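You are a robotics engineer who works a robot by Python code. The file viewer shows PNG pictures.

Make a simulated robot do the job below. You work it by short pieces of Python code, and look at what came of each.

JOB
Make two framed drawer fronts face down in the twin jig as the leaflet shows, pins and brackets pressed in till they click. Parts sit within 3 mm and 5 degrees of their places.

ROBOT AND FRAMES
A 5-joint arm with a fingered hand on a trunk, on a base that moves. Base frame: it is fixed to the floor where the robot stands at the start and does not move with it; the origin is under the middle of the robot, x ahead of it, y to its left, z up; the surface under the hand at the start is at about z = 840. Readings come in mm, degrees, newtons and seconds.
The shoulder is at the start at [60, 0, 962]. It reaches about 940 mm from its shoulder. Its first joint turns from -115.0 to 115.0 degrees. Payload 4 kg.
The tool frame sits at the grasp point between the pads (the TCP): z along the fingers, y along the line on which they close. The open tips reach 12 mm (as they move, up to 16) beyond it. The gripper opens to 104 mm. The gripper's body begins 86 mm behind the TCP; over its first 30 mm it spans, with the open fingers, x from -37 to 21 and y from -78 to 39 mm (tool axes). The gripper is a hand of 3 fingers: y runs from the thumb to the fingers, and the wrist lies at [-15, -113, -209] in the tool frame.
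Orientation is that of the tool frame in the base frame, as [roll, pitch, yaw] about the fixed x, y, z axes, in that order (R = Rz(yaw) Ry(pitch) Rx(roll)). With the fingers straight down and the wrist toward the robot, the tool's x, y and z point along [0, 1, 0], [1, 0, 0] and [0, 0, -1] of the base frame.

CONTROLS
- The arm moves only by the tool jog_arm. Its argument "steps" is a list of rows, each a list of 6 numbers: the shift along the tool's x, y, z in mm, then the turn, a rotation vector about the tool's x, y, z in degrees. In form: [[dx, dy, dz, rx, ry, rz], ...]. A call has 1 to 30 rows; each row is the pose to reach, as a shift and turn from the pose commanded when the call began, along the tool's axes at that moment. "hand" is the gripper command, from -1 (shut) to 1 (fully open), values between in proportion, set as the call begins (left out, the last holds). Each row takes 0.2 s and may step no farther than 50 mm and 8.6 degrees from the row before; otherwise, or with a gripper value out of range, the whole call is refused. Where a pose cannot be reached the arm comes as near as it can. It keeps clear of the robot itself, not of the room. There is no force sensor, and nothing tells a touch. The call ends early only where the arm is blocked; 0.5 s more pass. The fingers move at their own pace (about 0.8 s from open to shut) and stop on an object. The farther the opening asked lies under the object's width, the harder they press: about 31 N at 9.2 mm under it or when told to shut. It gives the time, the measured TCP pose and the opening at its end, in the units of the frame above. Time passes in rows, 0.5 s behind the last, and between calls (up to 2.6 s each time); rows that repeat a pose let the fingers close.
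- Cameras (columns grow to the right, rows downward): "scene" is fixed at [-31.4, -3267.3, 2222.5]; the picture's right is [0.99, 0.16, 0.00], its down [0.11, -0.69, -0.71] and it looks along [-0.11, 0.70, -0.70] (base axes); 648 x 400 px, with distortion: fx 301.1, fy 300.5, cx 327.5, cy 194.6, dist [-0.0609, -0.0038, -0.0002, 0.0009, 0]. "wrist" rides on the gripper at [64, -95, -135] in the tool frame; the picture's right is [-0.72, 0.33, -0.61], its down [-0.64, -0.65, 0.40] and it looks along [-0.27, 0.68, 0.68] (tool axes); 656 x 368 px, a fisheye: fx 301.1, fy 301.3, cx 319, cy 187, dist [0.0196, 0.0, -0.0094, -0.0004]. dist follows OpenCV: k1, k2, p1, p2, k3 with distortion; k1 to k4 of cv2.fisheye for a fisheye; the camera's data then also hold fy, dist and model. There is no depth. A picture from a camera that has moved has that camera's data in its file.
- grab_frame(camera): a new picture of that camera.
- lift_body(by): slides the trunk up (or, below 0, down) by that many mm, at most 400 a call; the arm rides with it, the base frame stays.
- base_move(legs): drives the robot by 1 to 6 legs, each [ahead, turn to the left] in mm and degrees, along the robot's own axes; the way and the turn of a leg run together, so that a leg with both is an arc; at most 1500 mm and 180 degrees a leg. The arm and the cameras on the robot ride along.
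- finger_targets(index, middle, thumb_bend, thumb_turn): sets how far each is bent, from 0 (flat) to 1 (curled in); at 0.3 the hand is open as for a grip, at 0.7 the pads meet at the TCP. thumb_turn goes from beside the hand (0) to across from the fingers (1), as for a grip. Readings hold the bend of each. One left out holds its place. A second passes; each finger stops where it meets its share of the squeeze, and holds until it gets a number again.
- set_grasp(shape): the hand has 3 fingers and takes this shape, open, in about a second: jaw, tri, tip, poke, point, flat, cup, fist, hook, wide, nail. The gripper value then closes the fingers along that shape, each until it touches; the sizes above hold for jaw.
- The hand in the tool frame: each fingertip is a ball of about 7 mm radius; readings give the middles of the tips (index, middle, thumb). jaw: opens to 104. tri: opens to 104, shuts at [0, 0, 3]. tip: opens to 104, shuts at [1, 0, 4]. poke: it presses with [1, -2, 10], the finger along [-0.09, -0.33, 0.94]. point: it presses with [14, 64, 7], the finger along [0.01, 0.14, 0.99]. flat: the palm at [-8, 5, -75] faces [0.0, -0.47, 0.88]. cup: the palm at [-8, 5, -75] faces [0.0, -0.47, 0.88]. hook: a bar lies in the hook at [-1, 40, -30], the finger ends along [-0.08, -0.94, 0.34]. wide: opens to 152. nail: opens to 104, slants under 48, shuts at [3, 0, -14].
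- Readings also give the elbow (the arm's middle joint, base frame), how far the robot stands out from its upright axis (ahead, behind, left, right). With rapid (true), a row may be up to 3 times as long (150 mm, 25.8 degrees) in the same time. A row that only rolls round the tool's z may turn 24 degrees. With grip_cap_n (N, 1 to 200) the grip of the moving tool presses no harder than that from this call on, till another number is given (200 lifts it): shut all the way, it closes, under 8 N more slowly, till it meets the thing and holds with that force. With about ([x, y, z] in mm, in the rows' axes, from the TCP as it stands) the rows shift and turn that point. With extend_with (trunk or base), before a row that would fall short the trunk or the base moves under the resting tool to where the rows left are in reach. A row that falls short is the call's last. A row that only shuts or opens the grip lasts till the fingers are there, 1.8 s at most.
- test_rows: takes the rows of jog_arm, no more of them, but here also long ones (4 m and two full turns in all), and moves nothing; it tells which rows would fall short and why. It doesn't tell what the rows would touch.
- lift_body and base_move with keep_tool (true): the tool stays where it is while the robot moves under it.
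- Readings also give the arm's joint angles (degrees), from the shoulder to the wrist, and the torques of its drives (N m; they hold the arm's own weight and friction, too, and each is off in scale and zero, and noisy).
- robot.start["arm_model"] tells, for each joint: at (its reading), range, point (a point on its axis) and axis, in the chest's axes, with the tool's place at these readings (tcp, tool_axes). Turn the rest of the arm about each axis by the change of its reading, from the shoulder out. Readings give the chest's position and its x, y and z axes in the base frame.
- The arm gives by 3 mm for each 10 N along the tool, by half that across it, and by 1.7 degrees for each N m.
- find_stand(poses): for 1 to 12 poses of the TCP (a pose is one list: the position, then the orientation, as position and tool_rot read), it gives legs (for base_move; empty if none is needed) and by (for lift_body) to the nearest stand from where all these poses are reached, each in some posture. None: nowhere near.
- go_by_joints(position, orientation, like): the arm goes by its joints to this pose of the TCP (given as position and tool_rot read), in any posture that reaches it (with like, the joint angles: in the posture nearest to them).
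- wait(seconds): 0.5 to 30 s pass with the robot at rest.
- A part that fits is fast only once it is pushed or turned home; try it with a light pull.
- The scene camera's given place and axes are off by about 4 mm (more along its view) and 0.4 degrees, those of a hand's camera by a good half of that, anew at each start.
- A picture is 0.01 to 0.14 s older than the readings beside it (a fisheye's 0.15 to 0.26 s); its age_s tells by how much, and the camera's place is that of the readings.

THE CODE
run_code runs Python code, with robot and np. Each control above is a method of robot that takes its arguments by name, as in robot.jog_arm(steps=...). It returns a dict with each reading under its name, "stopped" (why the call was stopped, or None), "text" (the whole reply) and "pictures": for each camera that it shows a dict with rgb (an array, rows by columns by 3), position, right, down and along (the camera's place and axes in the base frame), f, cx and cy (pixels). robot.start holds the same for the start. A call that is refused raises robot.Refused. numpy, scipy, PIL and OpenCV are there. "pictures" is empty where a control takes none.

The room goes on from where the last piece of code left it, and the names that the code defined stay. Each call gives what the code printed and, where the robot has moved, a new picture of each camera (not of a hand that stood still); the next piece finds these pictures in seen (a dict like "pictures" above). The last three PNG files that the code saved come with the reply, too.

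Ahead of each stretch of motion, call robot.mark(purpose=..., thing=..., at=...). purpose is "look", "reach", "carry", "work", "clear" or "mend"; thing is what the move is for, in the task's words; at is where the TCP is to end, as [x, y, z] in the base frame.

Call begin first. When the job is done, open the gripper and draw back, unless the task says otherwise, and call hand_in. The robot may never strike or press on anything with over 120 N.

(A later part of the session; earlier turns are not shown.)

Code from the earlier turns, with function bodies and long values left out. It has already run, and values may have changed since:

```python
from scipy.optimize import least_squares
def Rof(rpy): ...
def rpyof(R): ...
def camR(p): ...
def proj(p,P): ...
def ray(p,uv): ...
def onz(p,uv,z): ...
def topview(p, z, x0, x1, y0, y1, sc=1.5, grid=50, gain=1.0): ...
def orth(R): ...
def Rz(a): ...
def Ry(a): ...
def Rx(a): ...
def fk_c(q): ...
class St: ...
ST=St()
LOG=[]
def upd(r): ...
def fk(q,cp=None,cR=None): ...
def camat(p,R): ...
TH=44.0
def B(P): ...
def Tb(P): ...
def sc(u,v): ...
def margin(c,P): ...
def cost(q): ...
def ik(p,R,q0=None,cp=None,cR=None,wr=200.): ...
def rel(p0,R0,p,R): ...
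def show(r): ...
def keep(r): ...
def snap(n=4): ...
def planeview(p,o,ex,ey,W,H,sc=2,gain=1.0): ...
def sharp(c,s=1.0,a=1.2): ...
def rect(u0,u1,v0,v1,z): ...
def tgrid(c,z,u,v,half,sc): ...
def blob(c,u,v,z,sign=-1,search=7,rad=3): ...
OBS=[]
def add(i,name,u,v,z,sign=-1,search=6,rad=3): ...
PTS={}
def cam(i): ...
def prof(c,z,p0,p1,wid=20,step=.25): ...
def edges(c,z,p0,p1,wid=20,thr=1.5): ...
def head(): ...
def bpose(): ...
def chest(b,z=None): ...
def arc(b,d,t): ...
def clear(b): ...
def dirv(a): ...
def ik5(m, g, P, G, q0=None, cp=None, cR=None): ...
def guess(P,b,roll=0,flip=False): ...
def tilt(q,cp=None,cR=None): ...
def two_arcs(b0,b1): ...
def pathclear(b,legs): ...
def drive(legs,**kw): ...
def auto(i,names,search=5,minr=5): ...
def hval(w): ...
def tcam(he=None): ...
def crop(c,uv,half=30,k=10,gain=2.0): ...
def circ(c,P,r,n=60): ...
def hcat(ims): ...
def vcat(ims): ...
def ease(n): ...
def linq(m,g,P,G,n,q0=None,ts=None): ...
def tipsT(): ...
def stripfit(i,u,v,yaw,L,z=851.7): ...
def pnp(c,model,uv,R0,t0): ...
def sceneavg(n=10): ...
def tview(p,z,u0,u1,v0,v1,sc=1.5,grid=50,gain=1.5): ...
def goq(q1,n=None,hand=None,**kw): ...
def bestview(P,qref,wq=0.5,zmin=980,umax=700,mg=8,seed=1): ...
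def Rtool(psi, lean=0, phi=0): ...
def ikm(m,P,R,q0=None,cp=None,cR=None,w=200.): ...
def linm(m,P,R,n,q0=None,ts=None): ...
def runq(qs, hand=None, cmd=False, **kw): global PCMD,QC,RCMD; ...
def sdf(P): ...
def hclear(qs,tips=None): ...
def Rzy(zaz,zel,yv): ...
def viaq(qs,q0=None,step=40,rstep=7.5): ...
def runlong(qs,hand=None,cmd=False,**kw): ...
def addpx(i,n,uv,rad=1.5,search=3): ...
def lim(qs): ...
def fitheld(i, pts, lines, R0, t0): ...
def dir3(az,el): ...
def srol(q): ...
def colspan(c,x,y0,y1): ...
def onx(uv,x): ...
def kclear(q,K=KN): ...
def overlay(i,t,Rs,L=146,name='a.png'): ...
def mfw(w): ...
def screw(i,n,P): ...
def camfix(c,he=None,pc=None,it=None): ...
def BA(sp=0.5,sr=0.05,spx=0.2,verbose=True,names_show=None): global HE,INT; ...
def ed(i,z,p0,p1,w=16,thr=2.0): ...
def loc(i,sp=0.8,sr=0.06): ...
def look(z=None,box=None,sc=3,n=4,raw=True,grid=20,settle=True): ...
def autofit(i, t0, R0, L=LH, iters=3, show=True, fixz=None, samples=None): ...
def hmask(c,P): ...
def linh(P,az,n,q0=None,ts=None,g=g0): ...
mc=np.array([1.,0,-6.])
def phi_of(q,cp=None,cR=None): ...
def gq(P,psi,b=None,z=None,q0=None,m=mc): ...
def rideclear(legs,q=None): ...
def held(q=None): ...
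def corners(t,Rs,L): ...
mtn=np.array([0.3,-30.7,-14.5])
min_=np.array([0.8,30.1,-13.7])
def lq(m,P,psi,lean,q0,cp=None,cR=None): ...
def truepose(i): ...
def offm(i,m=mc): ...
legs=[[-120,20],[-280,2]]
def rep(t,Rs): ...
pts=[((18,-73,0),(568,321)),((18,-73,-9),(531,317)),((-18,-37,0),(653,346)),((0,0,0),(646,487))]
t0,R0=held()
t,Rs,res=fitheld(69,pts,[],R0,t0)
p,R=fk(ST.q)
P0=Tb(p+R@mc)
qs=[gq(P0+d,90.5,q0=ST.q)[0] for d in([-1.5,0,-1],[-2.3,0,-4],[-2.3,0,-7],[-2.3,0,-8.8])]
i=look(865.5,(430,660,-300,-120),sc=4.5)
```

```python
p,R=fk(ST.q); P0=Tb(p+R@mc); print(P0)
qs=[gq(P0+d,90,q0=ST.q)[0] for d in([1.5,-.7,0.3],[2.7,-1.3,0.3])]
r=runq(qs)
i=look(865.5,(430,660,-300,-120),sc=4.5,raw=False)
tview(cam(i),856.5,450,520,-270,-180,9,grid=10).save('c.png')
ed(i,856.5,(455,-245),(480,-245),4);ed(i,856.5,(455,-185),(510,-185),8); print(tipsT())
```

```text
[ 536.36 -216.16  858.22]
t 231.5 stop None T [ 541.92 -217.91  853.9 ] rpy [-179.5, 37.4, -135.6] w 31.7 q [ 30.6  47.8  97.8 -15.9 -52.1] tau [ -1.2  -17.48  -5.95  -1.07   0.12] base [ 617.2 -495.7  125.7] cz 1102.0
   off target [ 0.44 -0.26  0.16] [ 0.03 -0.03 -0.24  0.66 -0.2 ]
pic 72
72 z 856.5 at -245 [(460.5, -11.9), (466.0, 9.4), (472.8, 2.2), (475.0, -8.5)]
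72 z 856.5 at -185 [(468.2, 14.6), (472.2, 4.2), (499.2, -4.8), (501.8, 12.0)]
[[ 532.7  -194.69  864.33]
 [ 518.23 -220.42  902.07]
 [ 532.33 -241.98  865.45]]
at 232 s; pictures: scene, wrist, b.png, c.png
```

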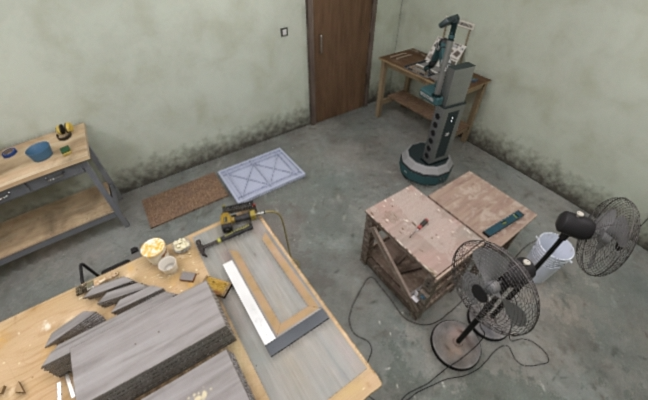

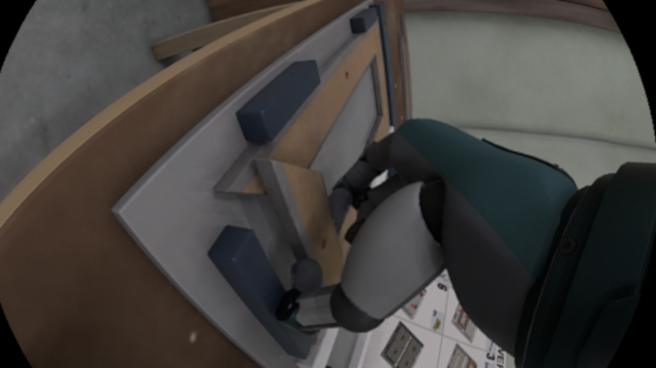

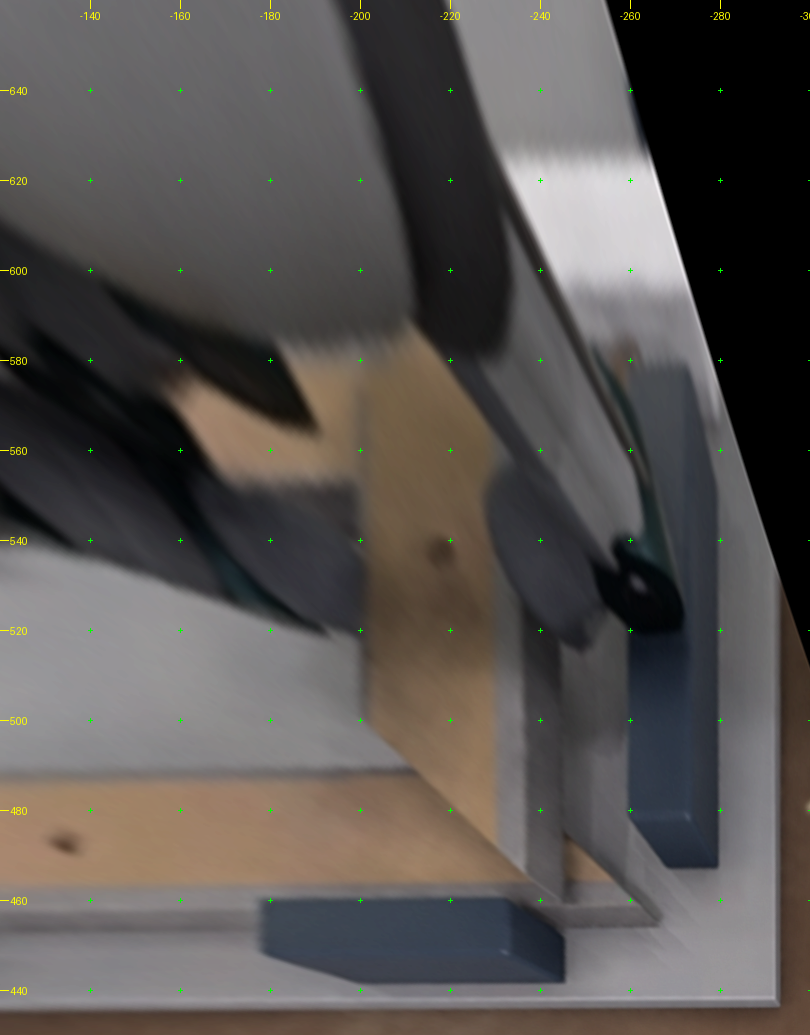

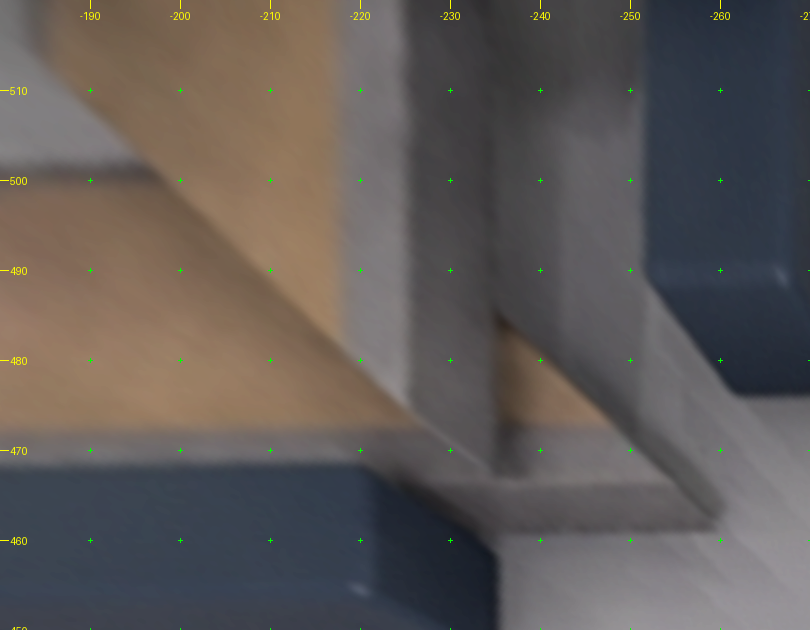

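```python
p,R=fk(ST.q); T0=Tb(p+R@min_); print(T0,Tb(p+R@mtn))
way=[(T0+[0,0,.3],0),(T0+[0,0,.5],0),([535,-186.5,864.5],4),([537.5,-189,863.8],7.5),([538,-196,863.8],7.5),([538,-204,863.8],7.5),([538,-210,863.8],7.5),([538,-213.8,863.8],7.5),([538,-213.8,863.8],7.5),([538,-209,865],7.5),([538,-204,869],7.5)]
qs=[];q=ST.q
for P,l in way:
    q=lq(min_,np.array(P,float),90,l,q); qs.append(q); p,R=fk(q); print(q,round(phi_of(q),1),Tb(p+R@mtn),hclear([q],np.array([min_,[-9,-4,-47],mtn])))
```

```text
[ 534.13 -186.68  865.02] [ 534.24 -247.47  866.3 ]
[ 30.51  47.78  97.95 -16.38 -51.81] 37.4 [ 534.04 -247.48  866.26] [(-1, 10)]
[ 30.51  47.76  97.96 -16.36 -51.81] 37.4 [ 534.04 -247.48  866.46] [(-1, 10)]
[ 30.56  47.79  94.41  -7.65 -51.71] 34.0 [ 534.97 -247.09  869.68] [(2, 10)]
[ 30.85  48.14  91.09  -0.16 -51.72] 30.9 [ 537.51 -249.16  872.67] [(4, 10)]
[ 31.24  47.47  92.65  -1.39 -52.33] 31.5 [ 538.   -256.16  872.67] [(4, 10)]
[ 31.66  46.69  94.48  -2.8  -52.99] 32.0 [ 537.99 -264.16  872.67] [(4, 10)]
[ 31.98  46.12  95.83  -3.87 -53.5 ] 32.5 [ 537.99 -270.16  872.67] [(5, 10)]
[ 32.18  45.77  96.68  -4.55 -53.82] 32.8 [ 537.98 -273.96  872.67] [(6, 10)]
[ 32.18  45.77  96.68  -4.55 -53.82] 32.8 [ 537.98 -273.96  872.67] [(6, 10)]
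[ 31.93  46.07  95.63  -3.57 -53.41] 32.4 [ 537.99 -269.16  873.87] [(6, 10)]
[ 31.66  46.07  94.59  -2.29 -52.99] 32.0 [ 537.99 -264.16  877.87] [(9, 10)]
at 232 s; pictures: none, as the robot has not moved
```

```python
way=[(T0+[0,0,.3],0),(T0+[0,0,.3],1.5),([535,-186.5,864.5],5),([537.5,-189,863.8],7),([538,-196,863.8],7),([538,-204,863.8],7),([538,-210,863.8],7),([538,-213.8,863.8],7),([538,-213.8,863.8],7),([538,-209,865],7),([538,-204,869],7)]
qs=[];q=ST.q
for P,l in way:
    q=lq(min_,np.array(P,float),90,l,q); qs.append(q)
robot.mark(purpose='work',thing='short strip for the right of the near bay',at=[float(x) for x in fk(qs[-1])[0]])
r=runq(qs,hand=hval(46))
i=look(856.5,(430,660,-300,-120),sc=4.5)
```

```text
t 234.6 stop None T [ 545.57 -236.45  860.5 ] rpy [-171.5, 32.5, -131.5] w 45.7 q [ 31.8  46.   95.3  -3.5 -53.1] tau [ -0.74 -18.07  -6.03  -0.95   0.1 ] base [ 617.2 -495.7  125.7] cz 1102.0
   off target [ 0.45 -1.99 -0.92] [ 0.14 -0.01  0.17 -0.03 -0.03]
pic 73
at 235 s; pictures: scene, wrist, a.png, b.png
```

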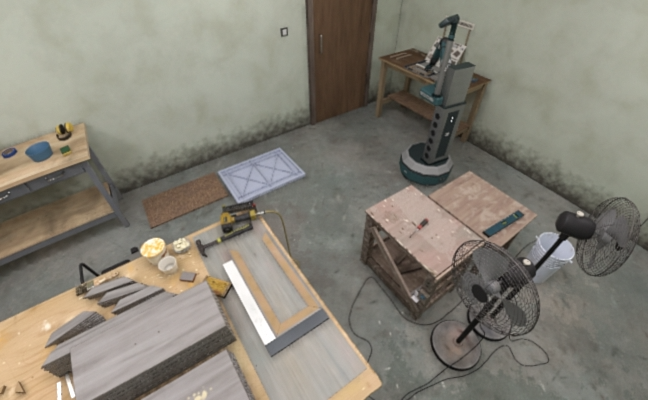

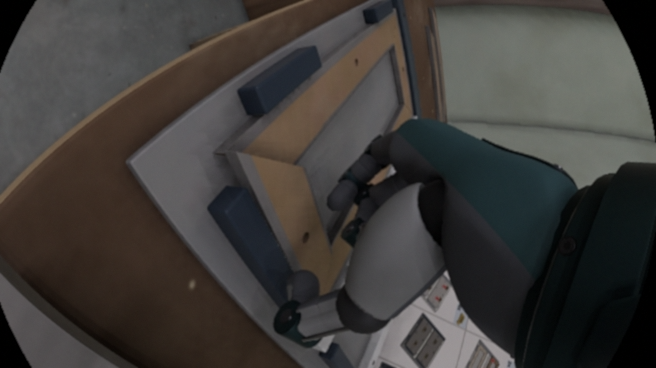

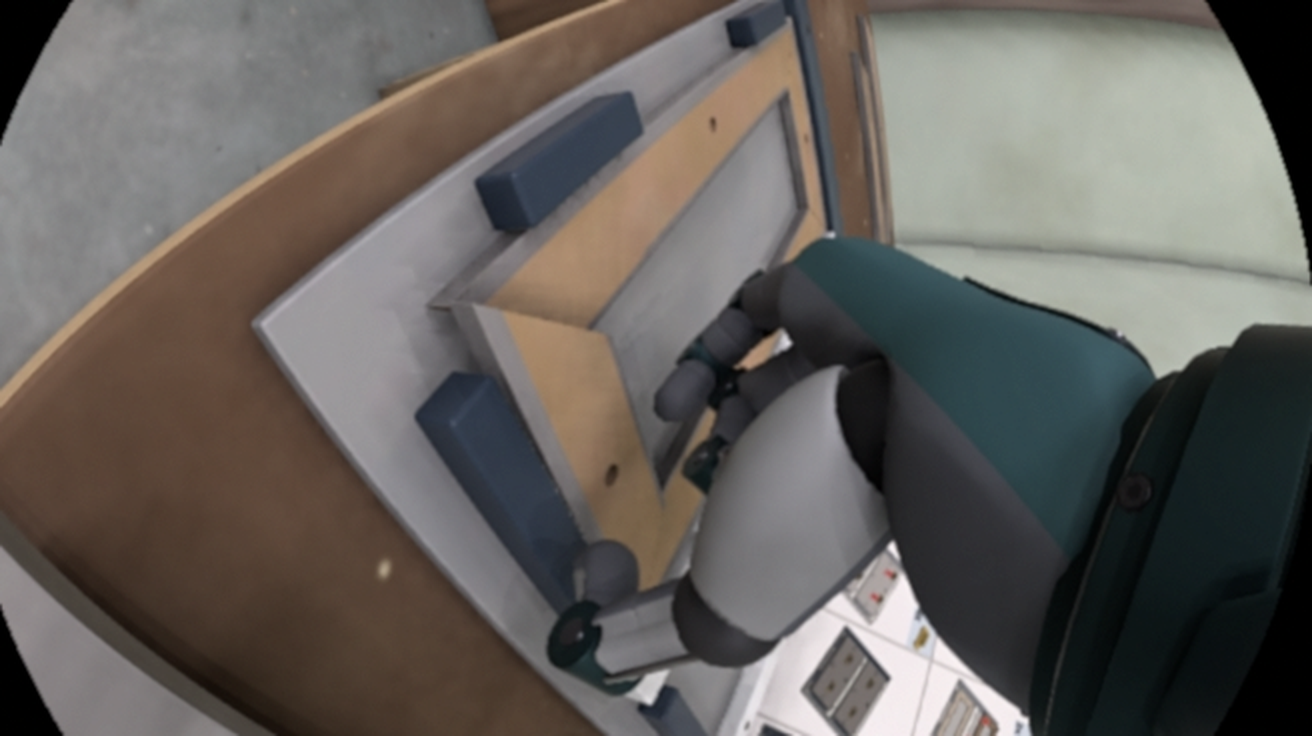

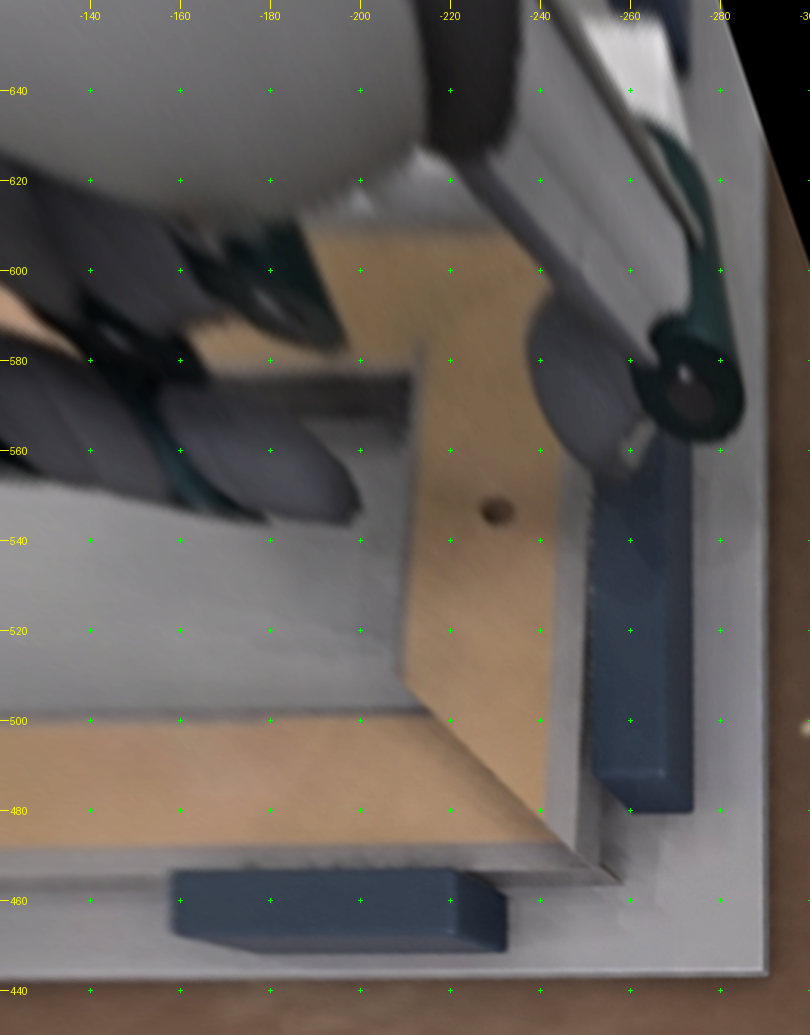

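```python
way=[[520,-204,868.5],[499,-206,868],[483,-216,867.5],[475.5,-228,866.5],[479,-231.3,866.2],[481.3,-232.6,866],[482.3,-233.2,865.8],[482.3,-233.2,865.8],[479,-230,867],[476,-226,873]]
qs=[];q=ST.q
for P in way:
    q=lq(min_,np.array(P,float),90,7,q); qs.append(q)
print(hclear(qs))
robot.mark(purpose='mend',thing='short strip for the right of the near bay',at=[float(x) for x in fk(qs[-1])[0]])
r=runq(qs)
i=look(856.5,(430,660,-300,-120),sc=4.5)
```

```text
[(8, 10), (8, 10), (9, 8), (3, 8), (7, 8), (9, 8), (10, 8), (10, 8), (6, 8), (7, 8)]
t 237.5 stop None T [ 481.58 -257.22  865.4 ] rpy [-172.2, 28.9, -132.1] w 46.7 q [ 28.6  39.2 106.7  -6.  -48.6] tau [ -0.76 -16.27  -5.54  -0.84   0.08] base [ 617.2 -495.7  125.7] cz 1102.0
   off target [-0.5   0.41  1.15] [-0.08 -0.16  0.16 -0.17 -0.11]
pic 74
at 238 s; pictures: scene, wrist, a.png, b.png
```

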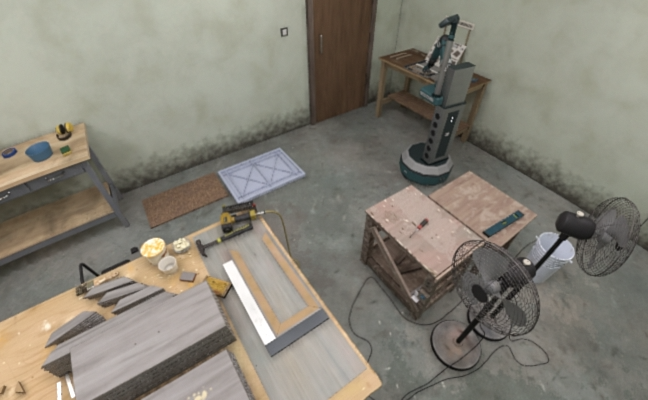

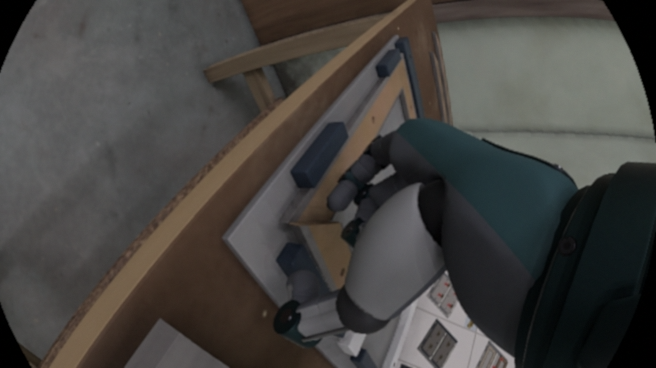

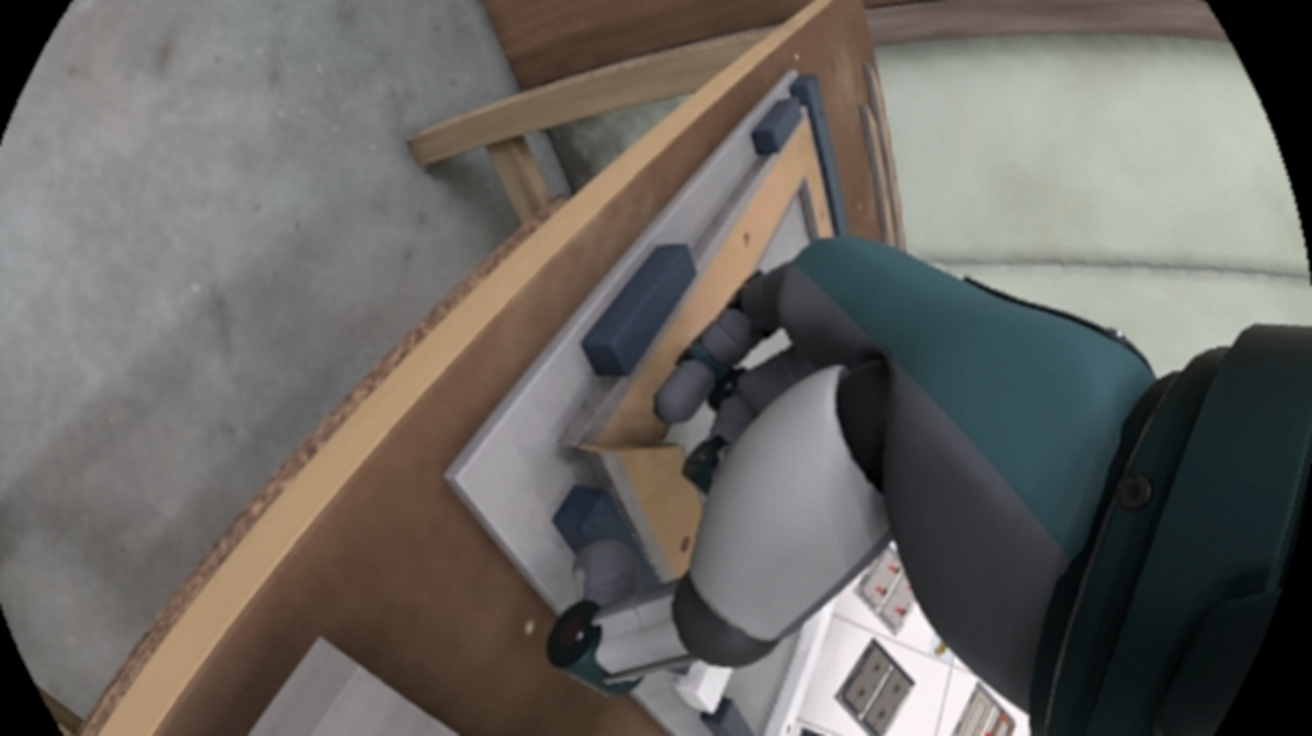

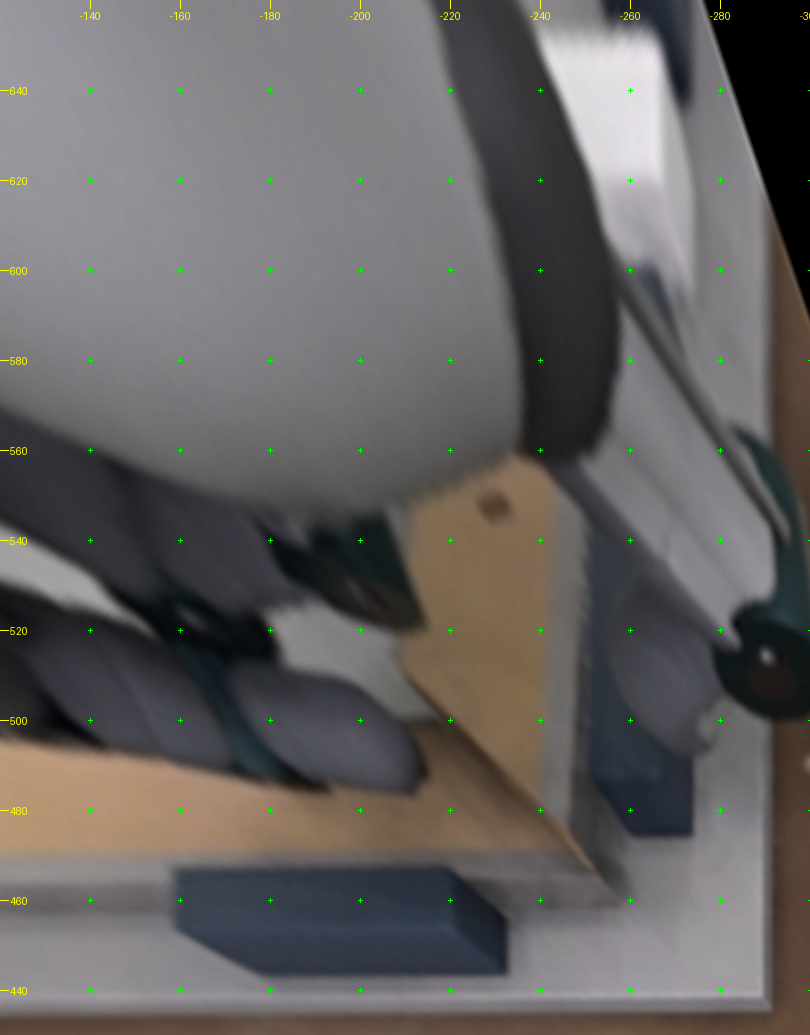

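```python
a=crop(cam(73),(255,175),55,6)[0]; b=crop(cam(74),(315,235),55,6)[0]
hcat([a,b]).save('a.png')
a=tview(cam(73),856.5,450,560,-275,-195,6,grid=10); b=tview(cam(74),856.5,450,560,-275,-195,6,grid=10)
hcat([a,b]).save('b.png')
print([ (l['clock'],l['joint torques']) for l in LOG[-4:]])
```

```text
[(234.6, [-0.74, -18.07, -0.45, -6.03, 0.12, -0.95, 0.1]), (235.1, [-0.63, -17.84, -0.47, -6.2, 0.15, -0.88, 0.07]), (237.5, [-0.76, -16.27, -0.54, -5.54, 0.11, -0.84, 0.08]), (238.0, [-0.63, -15.77, -0.48, -5.69, 0.12, -0.84, 0.06])]
at 238 s; pictures: a.png, b.png
```

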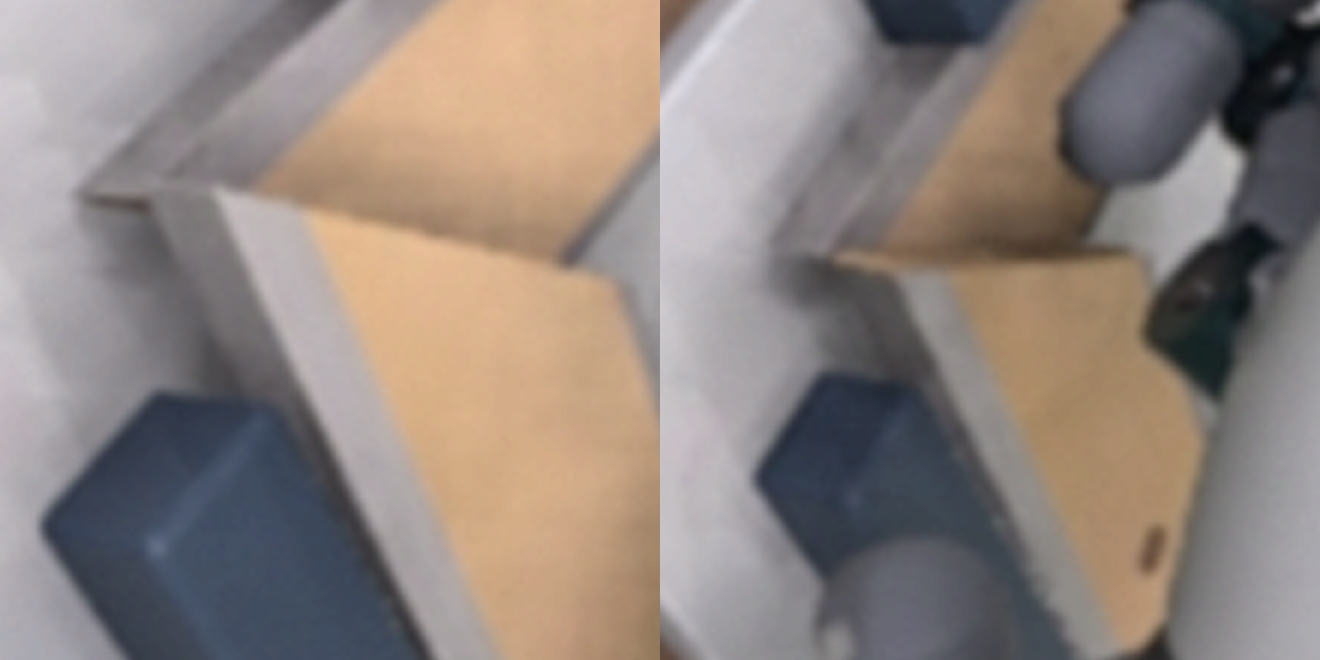

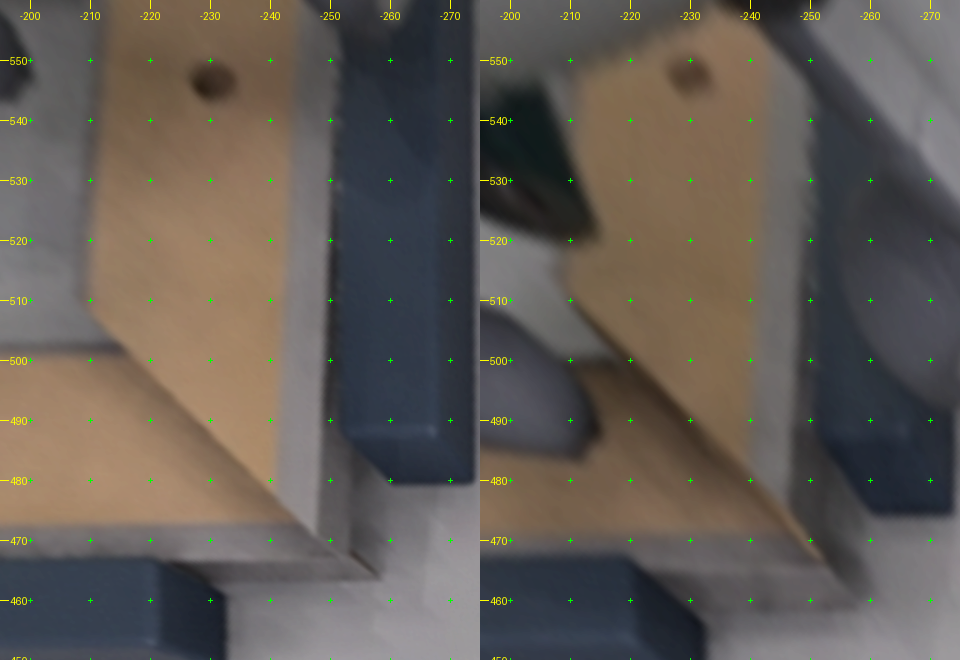

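```python
way=[([488,-200,876],7),([505,-160,877],4),([517,-136,874],0),([517,-133,865],0),([515,-133,858],0),([510,-133,857.5],0),([506.5,-133,857.5],0),([504.3,-133,857.5],0),([504.3,-133,857.5],0),([509,-133,859],0),([514,-133,868],0),([515,-135,880],0)]
qs=[];q=ST.q
for P,l in way:
    q=lq(min_,np.array(P,float),86 if l==0 else 89,l,q); qs.append(q); p,R=fk(q); print(round(phi_of(q)),Tb(p+R@mtn),end=' ')
print(hclear(qs))
robot.mark(purpose='mend',thing='long strip, near side of the near bay',at=[float(x) for x in fk(qs[-1])[0]])
r=runq(qs)
i=look(856.5,(430,660,-300,-60),sc=4)
```

```text
27 [ 487.03 -260.22  884.34] 29 [ 504.   -220.58  882.18] 27 [ 512.83 -196.66  874.94] 27 [ 512.84 -193.66  865.94] 27 [ 510.84 -193.66  858.94] 27 [ 505.84 -193.66  858.44] 27 [ 502.35 -193.66  858.44] 26 [ 500.15 -193.66  858.44] 26 [ 500.15 -193.66  858.44] 27 [ 504.85 -193.66  859.94] 27 [ 509.84 -193.66  868.94] 27 [ 510.84 -195.66  880.94] [(16, 10), (23, 8), (20, 8), (11, 8), (4, 8), (3, 8), (3, 8), (3, 8), (3, 8), (5, 8), (14, 8), (26, 8)]
t 240.9 stop None T [ 519.88 -166.46  867.  ] rpy [180.0, 27.4, -140.0] w 45.3 q [ 27.1  49.8  86.8  -1.4 -40.7] tau [ -0.56 -19.04  -6.88  -0.81   0.03] base [ 617.2 -495.7  125.8] cz 1101.2
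   off target [ 0.95 -0.45 -1.44] [ 0.18  0.11 -0.11 -0.03 -0.12]
pic 75
at 241 s; pictures: scene, wrist, a.png, b.png
```

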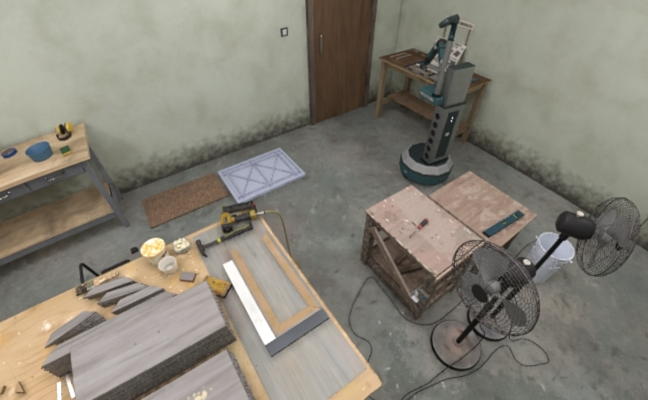

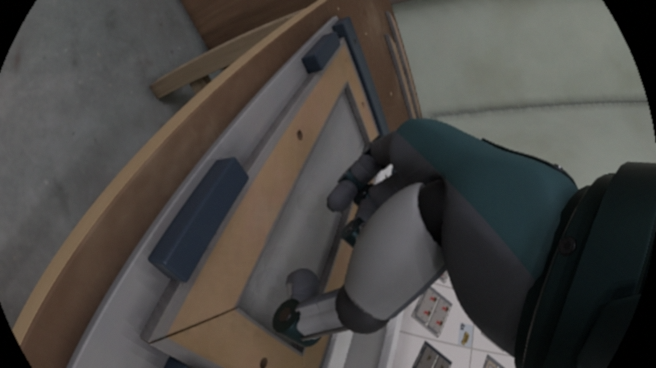

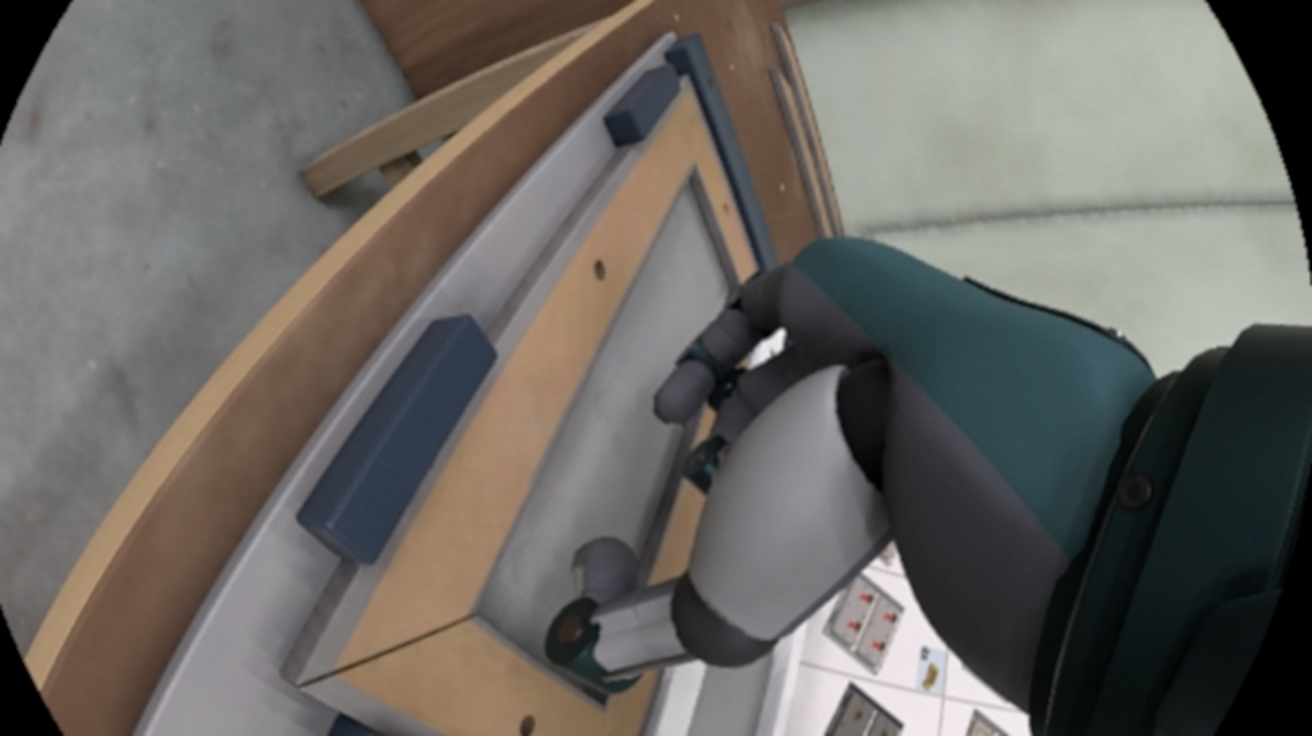

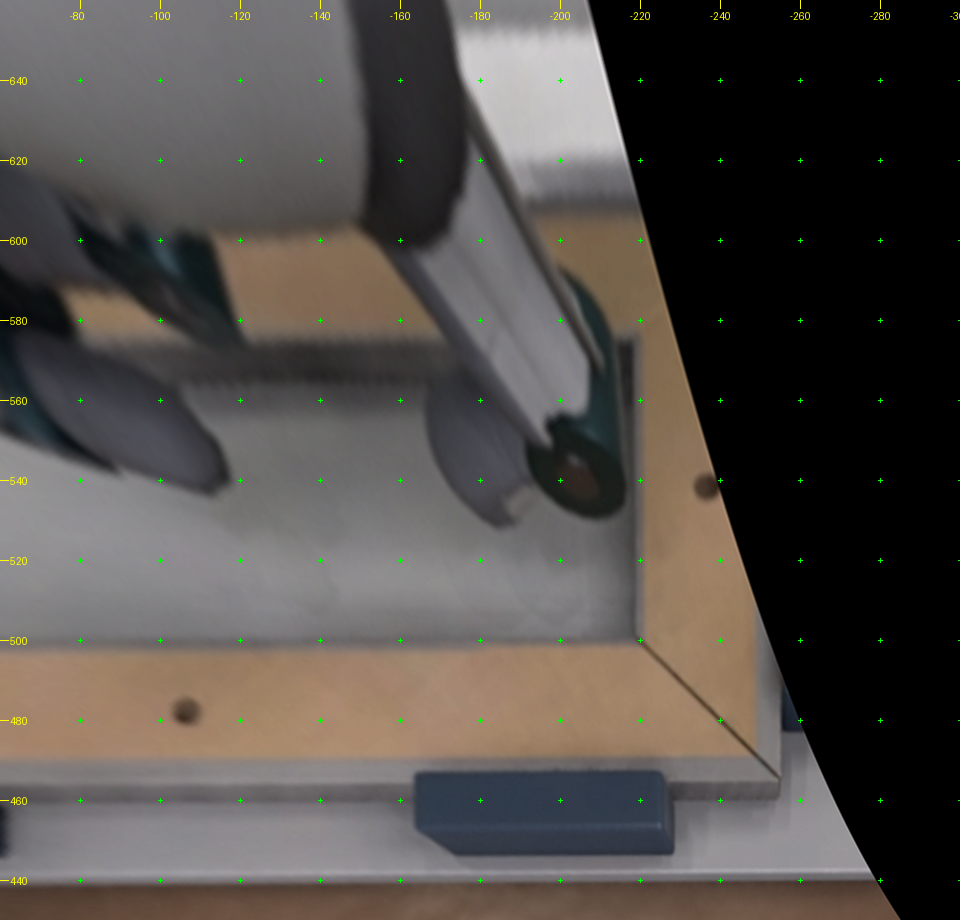

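```python
add(75,'nN',482.3,-106.5,856.5); add(75,'nR',538.5,-236.5,856.5)
t2,R2=autofit(63,PTS['L2'].copy(),Rz(TH-87.5),148,fixz=849.8,show=False)
t3,R3=autofit(63,B([662,404,849.8]),Rz(TH-89),148,fixz=849.8,show=False)
bA=np.array([205,-395,84.]); legs=two_arcs(bpose(),bA); print(legs,pathclear(bpose(),legs))
print(gq([688.6,323,842.5],92.5,bA,q0=np.array([30,70,50,5,-50.])))
for bC in ([180,200,55],[190,180,60],[195,160,60]):
    bC=np.array(bC,float); l2=two_arcs(bA,bC); print(bC,l2,pathclear(bA,l2)[0])
    for nm,P,psi,q5 in(('near',[677,-106,849],0,-45),('far',[750,-106,849],0,-45),('S3',[952,214,842],0,0),('S4',[978,392,842],15,0),('R',[714,-205,858],-78,50),('L',[714,-20,858],-65,50)):
        q0=guess(B(P),bC,q5); q,e,ph=gq(P,psi,bC,q0=q0); print('  ',nm,q,round(e,1),round(ph,1))
```

```text
75 nN [ 481.48 -106.89] 19.3
75 nR [ 539.17 -241.25] 10.8
fit [687.41 323.82 849.8 ] normal -88.0 roll -0.0 pitch -0.0 n 21 hole True rms 0.24
fit [662.36 404.57 849.8 ] normal -88.6 roll 0.0 pitch 0.0 n 17 hole True rms 0.25
[[202.1761561464669, -14.589025963128986], [202.1761561464669, 16.961429152729114]] (np.float64(-16.271432342282083), array([ 205., -395.,   84.]))
(array([ 28.97,  72.82,  47.75,  10.11, -49.63]), np.float64(1.3642420526593924e-12), np.float64(35.285706306254156))
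[180. 200.  55.] [[309.02592169422854, 31.0645823799841], [309.02592169422854, -60.064582379984095]] 20.881579970820894
   near [ 91.27  40.87 114.34 -23.5  -47.8 ] 0.0 33.6
   far [ 87.7   46.54  99.42 -11.62 -42.56] 0.0 28.9
   S3 [58.77 62.28 64.11 16.51 -4.72] 0.0 2.8
   S4 [45.31 70.75 47.01 25.05 -6.65] 0.0 4.0
   R [100.11  49.21  95.31 -10.31  42.85] 0.0 -29.2
   L [ 86.7   38.9  119.28 -24.25  43.44] 0.0 -29.7
[190. 180.  60.] [[295.32641820807464, 26.84494650883475], [295.32641820807464, -50.844946508834745]] 20.585256515615697
   near [ 95.3   39.48 116.92 -23.92 -46.34] 0.0 32.2
   far [ 91.73  45.06 102.24 -12.34 -41.19] 0.0 27.8
   S3 [62.52 61.15 66.43 15.37 -3.16] 0.0 1.9
   S4 [49.05 70.17 48.17 24.54 -5.08] 0.0 3.1
   R [104.41  47.53  99.45 -13.24  43.85] 0.0 -30.0
   L [ 90.52  38.1  122.37 -27.37  45.14] 0.0 -31.2
[195. 160.  60.] [[284.7463910715762, 25.92422611732952], [284.7463910715762, -49.92422611732952]] 20.574672629452266
   near [ 94.02  38.01 119.55 -24.12 -44.47] 0.0 30.6
   far [ 90.48  43.54 105.07 -12.91 -39.44] 0.0 26.3
   S3 [61.05 60.22 68.37 14.4  -1.31] 0.0 0.8
   S4 [47.61 70.02 48.49 24.43 -3.26] 0.0 2.0
   R [103.47  45.86 103.85 -16.64  45.21] 0.0 -31.2
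   L [ 89.    37.51 125.62 -31.19  47.39] 0.0 -33.2
at 241 s; pictures: none, as the robot has not moved
```

```python
OBS[:]=[o for o in OBS if not(o[0]==75 and o[1] in('nN','nR'))]
def plan3(b0,b1,mc_=12):
    d=np.linalg.norm(b1[:2]-b0[:2]); best=None
    for sg in (1,-1):
        def f(x):
            legs=[[x[0],x[3]],[x[1],x[4]],[x[2],x[5]]]; m,b=pathclear(b0,legs)
            return np.r_[(b-b1)*5,x[3:]*.1,(x[:3]-sg*d/3)*.005,max(0,mc_-m)*3]
        r=least_squares(f,[sg*d/3]*3+[0,0,0])
        if best is None or r.cost<best[0]: best=(r.cost,r.x)
    x=best[1]; return [[float(x[0]),float(x[3])],[float(x[1]),float(x[4])],[float(x[2]),float(x[5])]]
bA=np.array([203,-392,84.]); legs=plan3(bpose(),bA); print(legs,pathclear(bpose(),legs))
qe=gq([545,-140,915],88,q0=ST.q)[0]
print(rideclear(legs,qe))
robot.mark(purpose='reach',thing='long strip for the near side of the far bay',at=[float(x) for x in B([692,323,838])])
r=runq(viaq([qe],step=35))
r=drive(legs)
i=look(849.8,(480,860,250,480),sc=3,settle=False)
```

```text
[[181.18787437313748, -2.0280264792478593], [262.3817699386839, -16.392079925883873], [-36.06272794987259, 20.786820181982463]] (np.float64(11.957235715371723), array([ 202.99, -392.  ,   83.99]))
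(np.float64(37.961415376110644), array([261.82, 628.21, 910.33]))
t 242.4 stop None T [ 547.66 -137.54  910.  ] rpy [179.8, 30.2, -138.1] w 45.5 q [ 27.4  50.3  78.1   5.2 -44. ] tau [ -0.77 -19.88  -7.11  -0.99   0.04] base [ 617.2 -495.7  125.7] cz 1101.3
   off target [-0.98  1.1  -0.37] [-0.1   0.08 -0.13  0.11  0.26]
t 246.7 stop None T [625.31 271.81 910.9 ] rpy [179.9, 30.2, -135.8] w 45.5 q [ 27.4  50.4  78.    5.3 -44. ] tau [ -1.03 -19.61  -7.28  -0.95   0.11] base [ 419.7 -143.4  127.7] cz 1101.5
planned [ 203.06 -391.93   83.99] got [ 202.96 -392.43   83.91] clear 11.905707612872334
pic 76
at 247 s; pictures: scene, wrist, a.png, b.png
```

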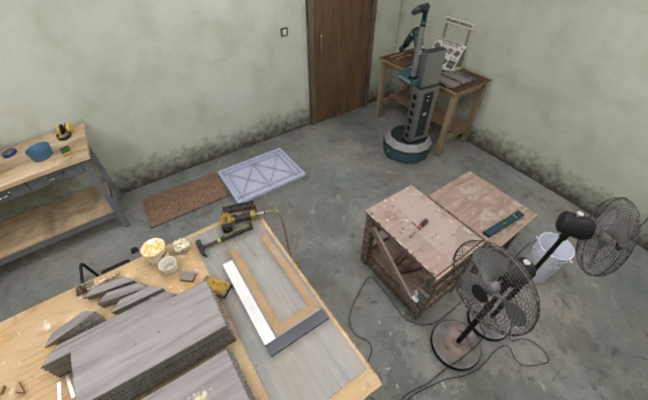

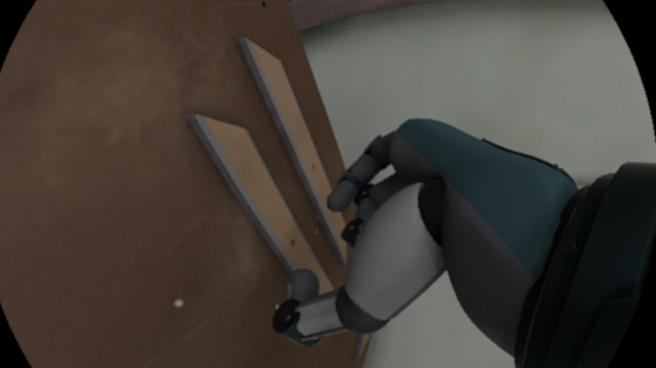

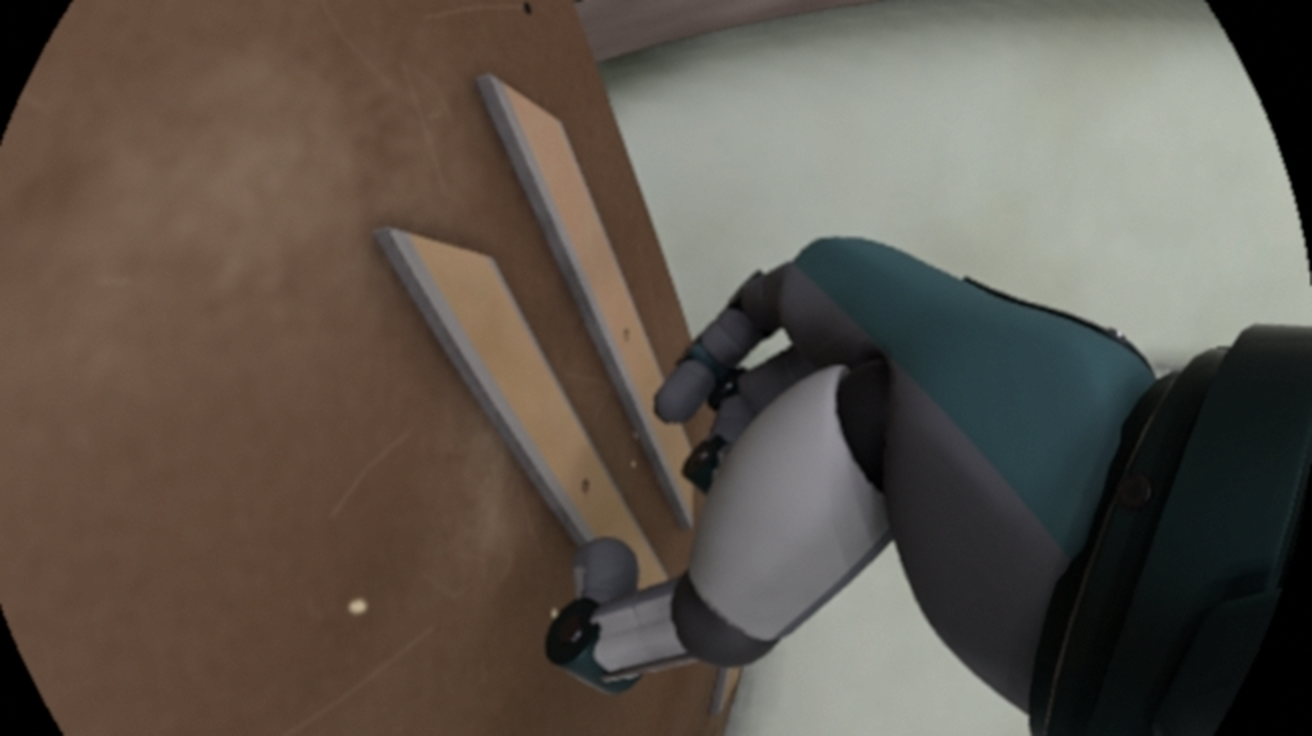

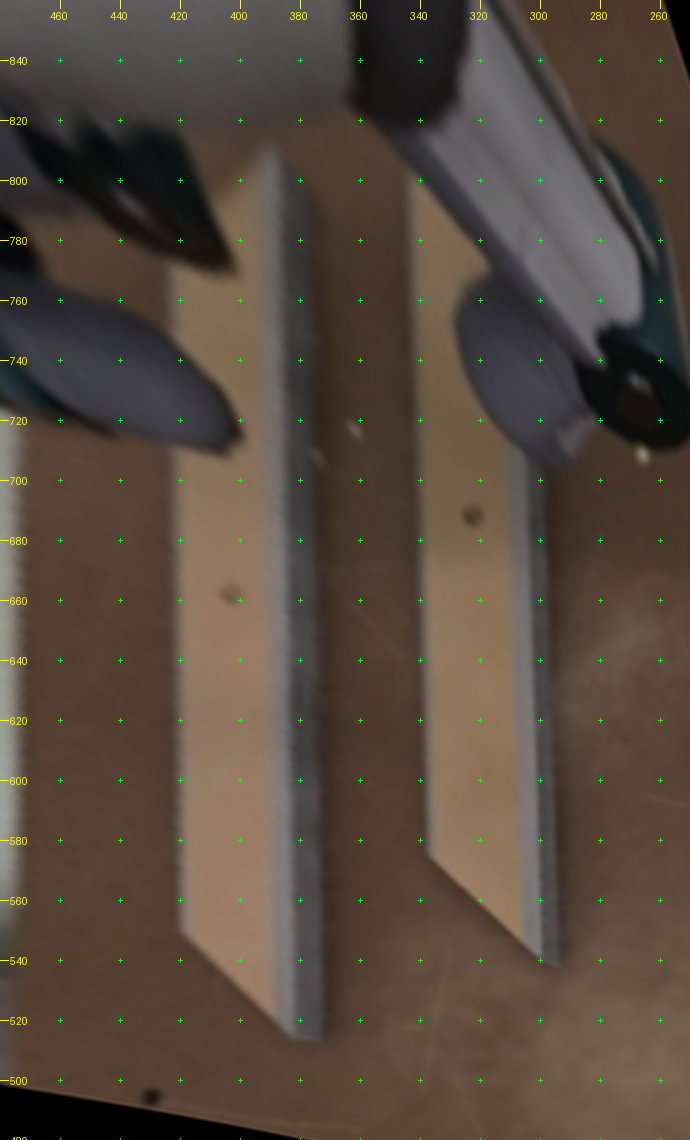

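```python
LL=148.3
P=np.array([689.6,323,840.8])
qa=gq(P+[-8,-6,32],92,q0=ST.q)[0]; qb=gq(P+[0,0,15],92,q0=ST.q)[0]
r=runq(viaq([qa,qb],step=30))
i=look(849.8,(520,780,260,390),sc=4)
auto(i,['sp5','sp6','sp7'],search=8); print(tipsT())
p,R=truepose(i); print(Tb(p+R@mc),Tb(fk(ST.q)[0]+fk(ST.q)[1]@mc))
t,Rs=autofit(i,B([688,323,849.8]),Rz(TH-88),LL)
```

```text
t 248.2 stop None T [695.05 324.3  853.4 ] rpy [-179.9, 35.2, -134.0] w 45.5 q [ 29.2  71.2  48.4  11.3 -49.4] tau [ -0.92 -22.52  -7.66  -0.97   0.04] base [ 419.6 -143.4  127.7] cz 1101.5
   off target [0.6  0.1  1.18] [ 0.03 -0.11 -0.04  0.16 -0.1 ]
pic 77
sp5 [-0.35 -1.67] 25.8 | sp6 [ 1.22 -0.65] 17.3 | 
[[684.33 352.71 862.72]
 [674.07 318.28 897.39]
 [686.3  291.94 864.46]]
[689.32 325.25 858.61] [690.4  323.42 856.92]
fit [687.46 323.09 850.78] normal -87.2 roll 0.5 pitch -0.7 n 27 hole True rms 0.18
at 249 s; pictures: scene, wrist, b.png, a.png
```

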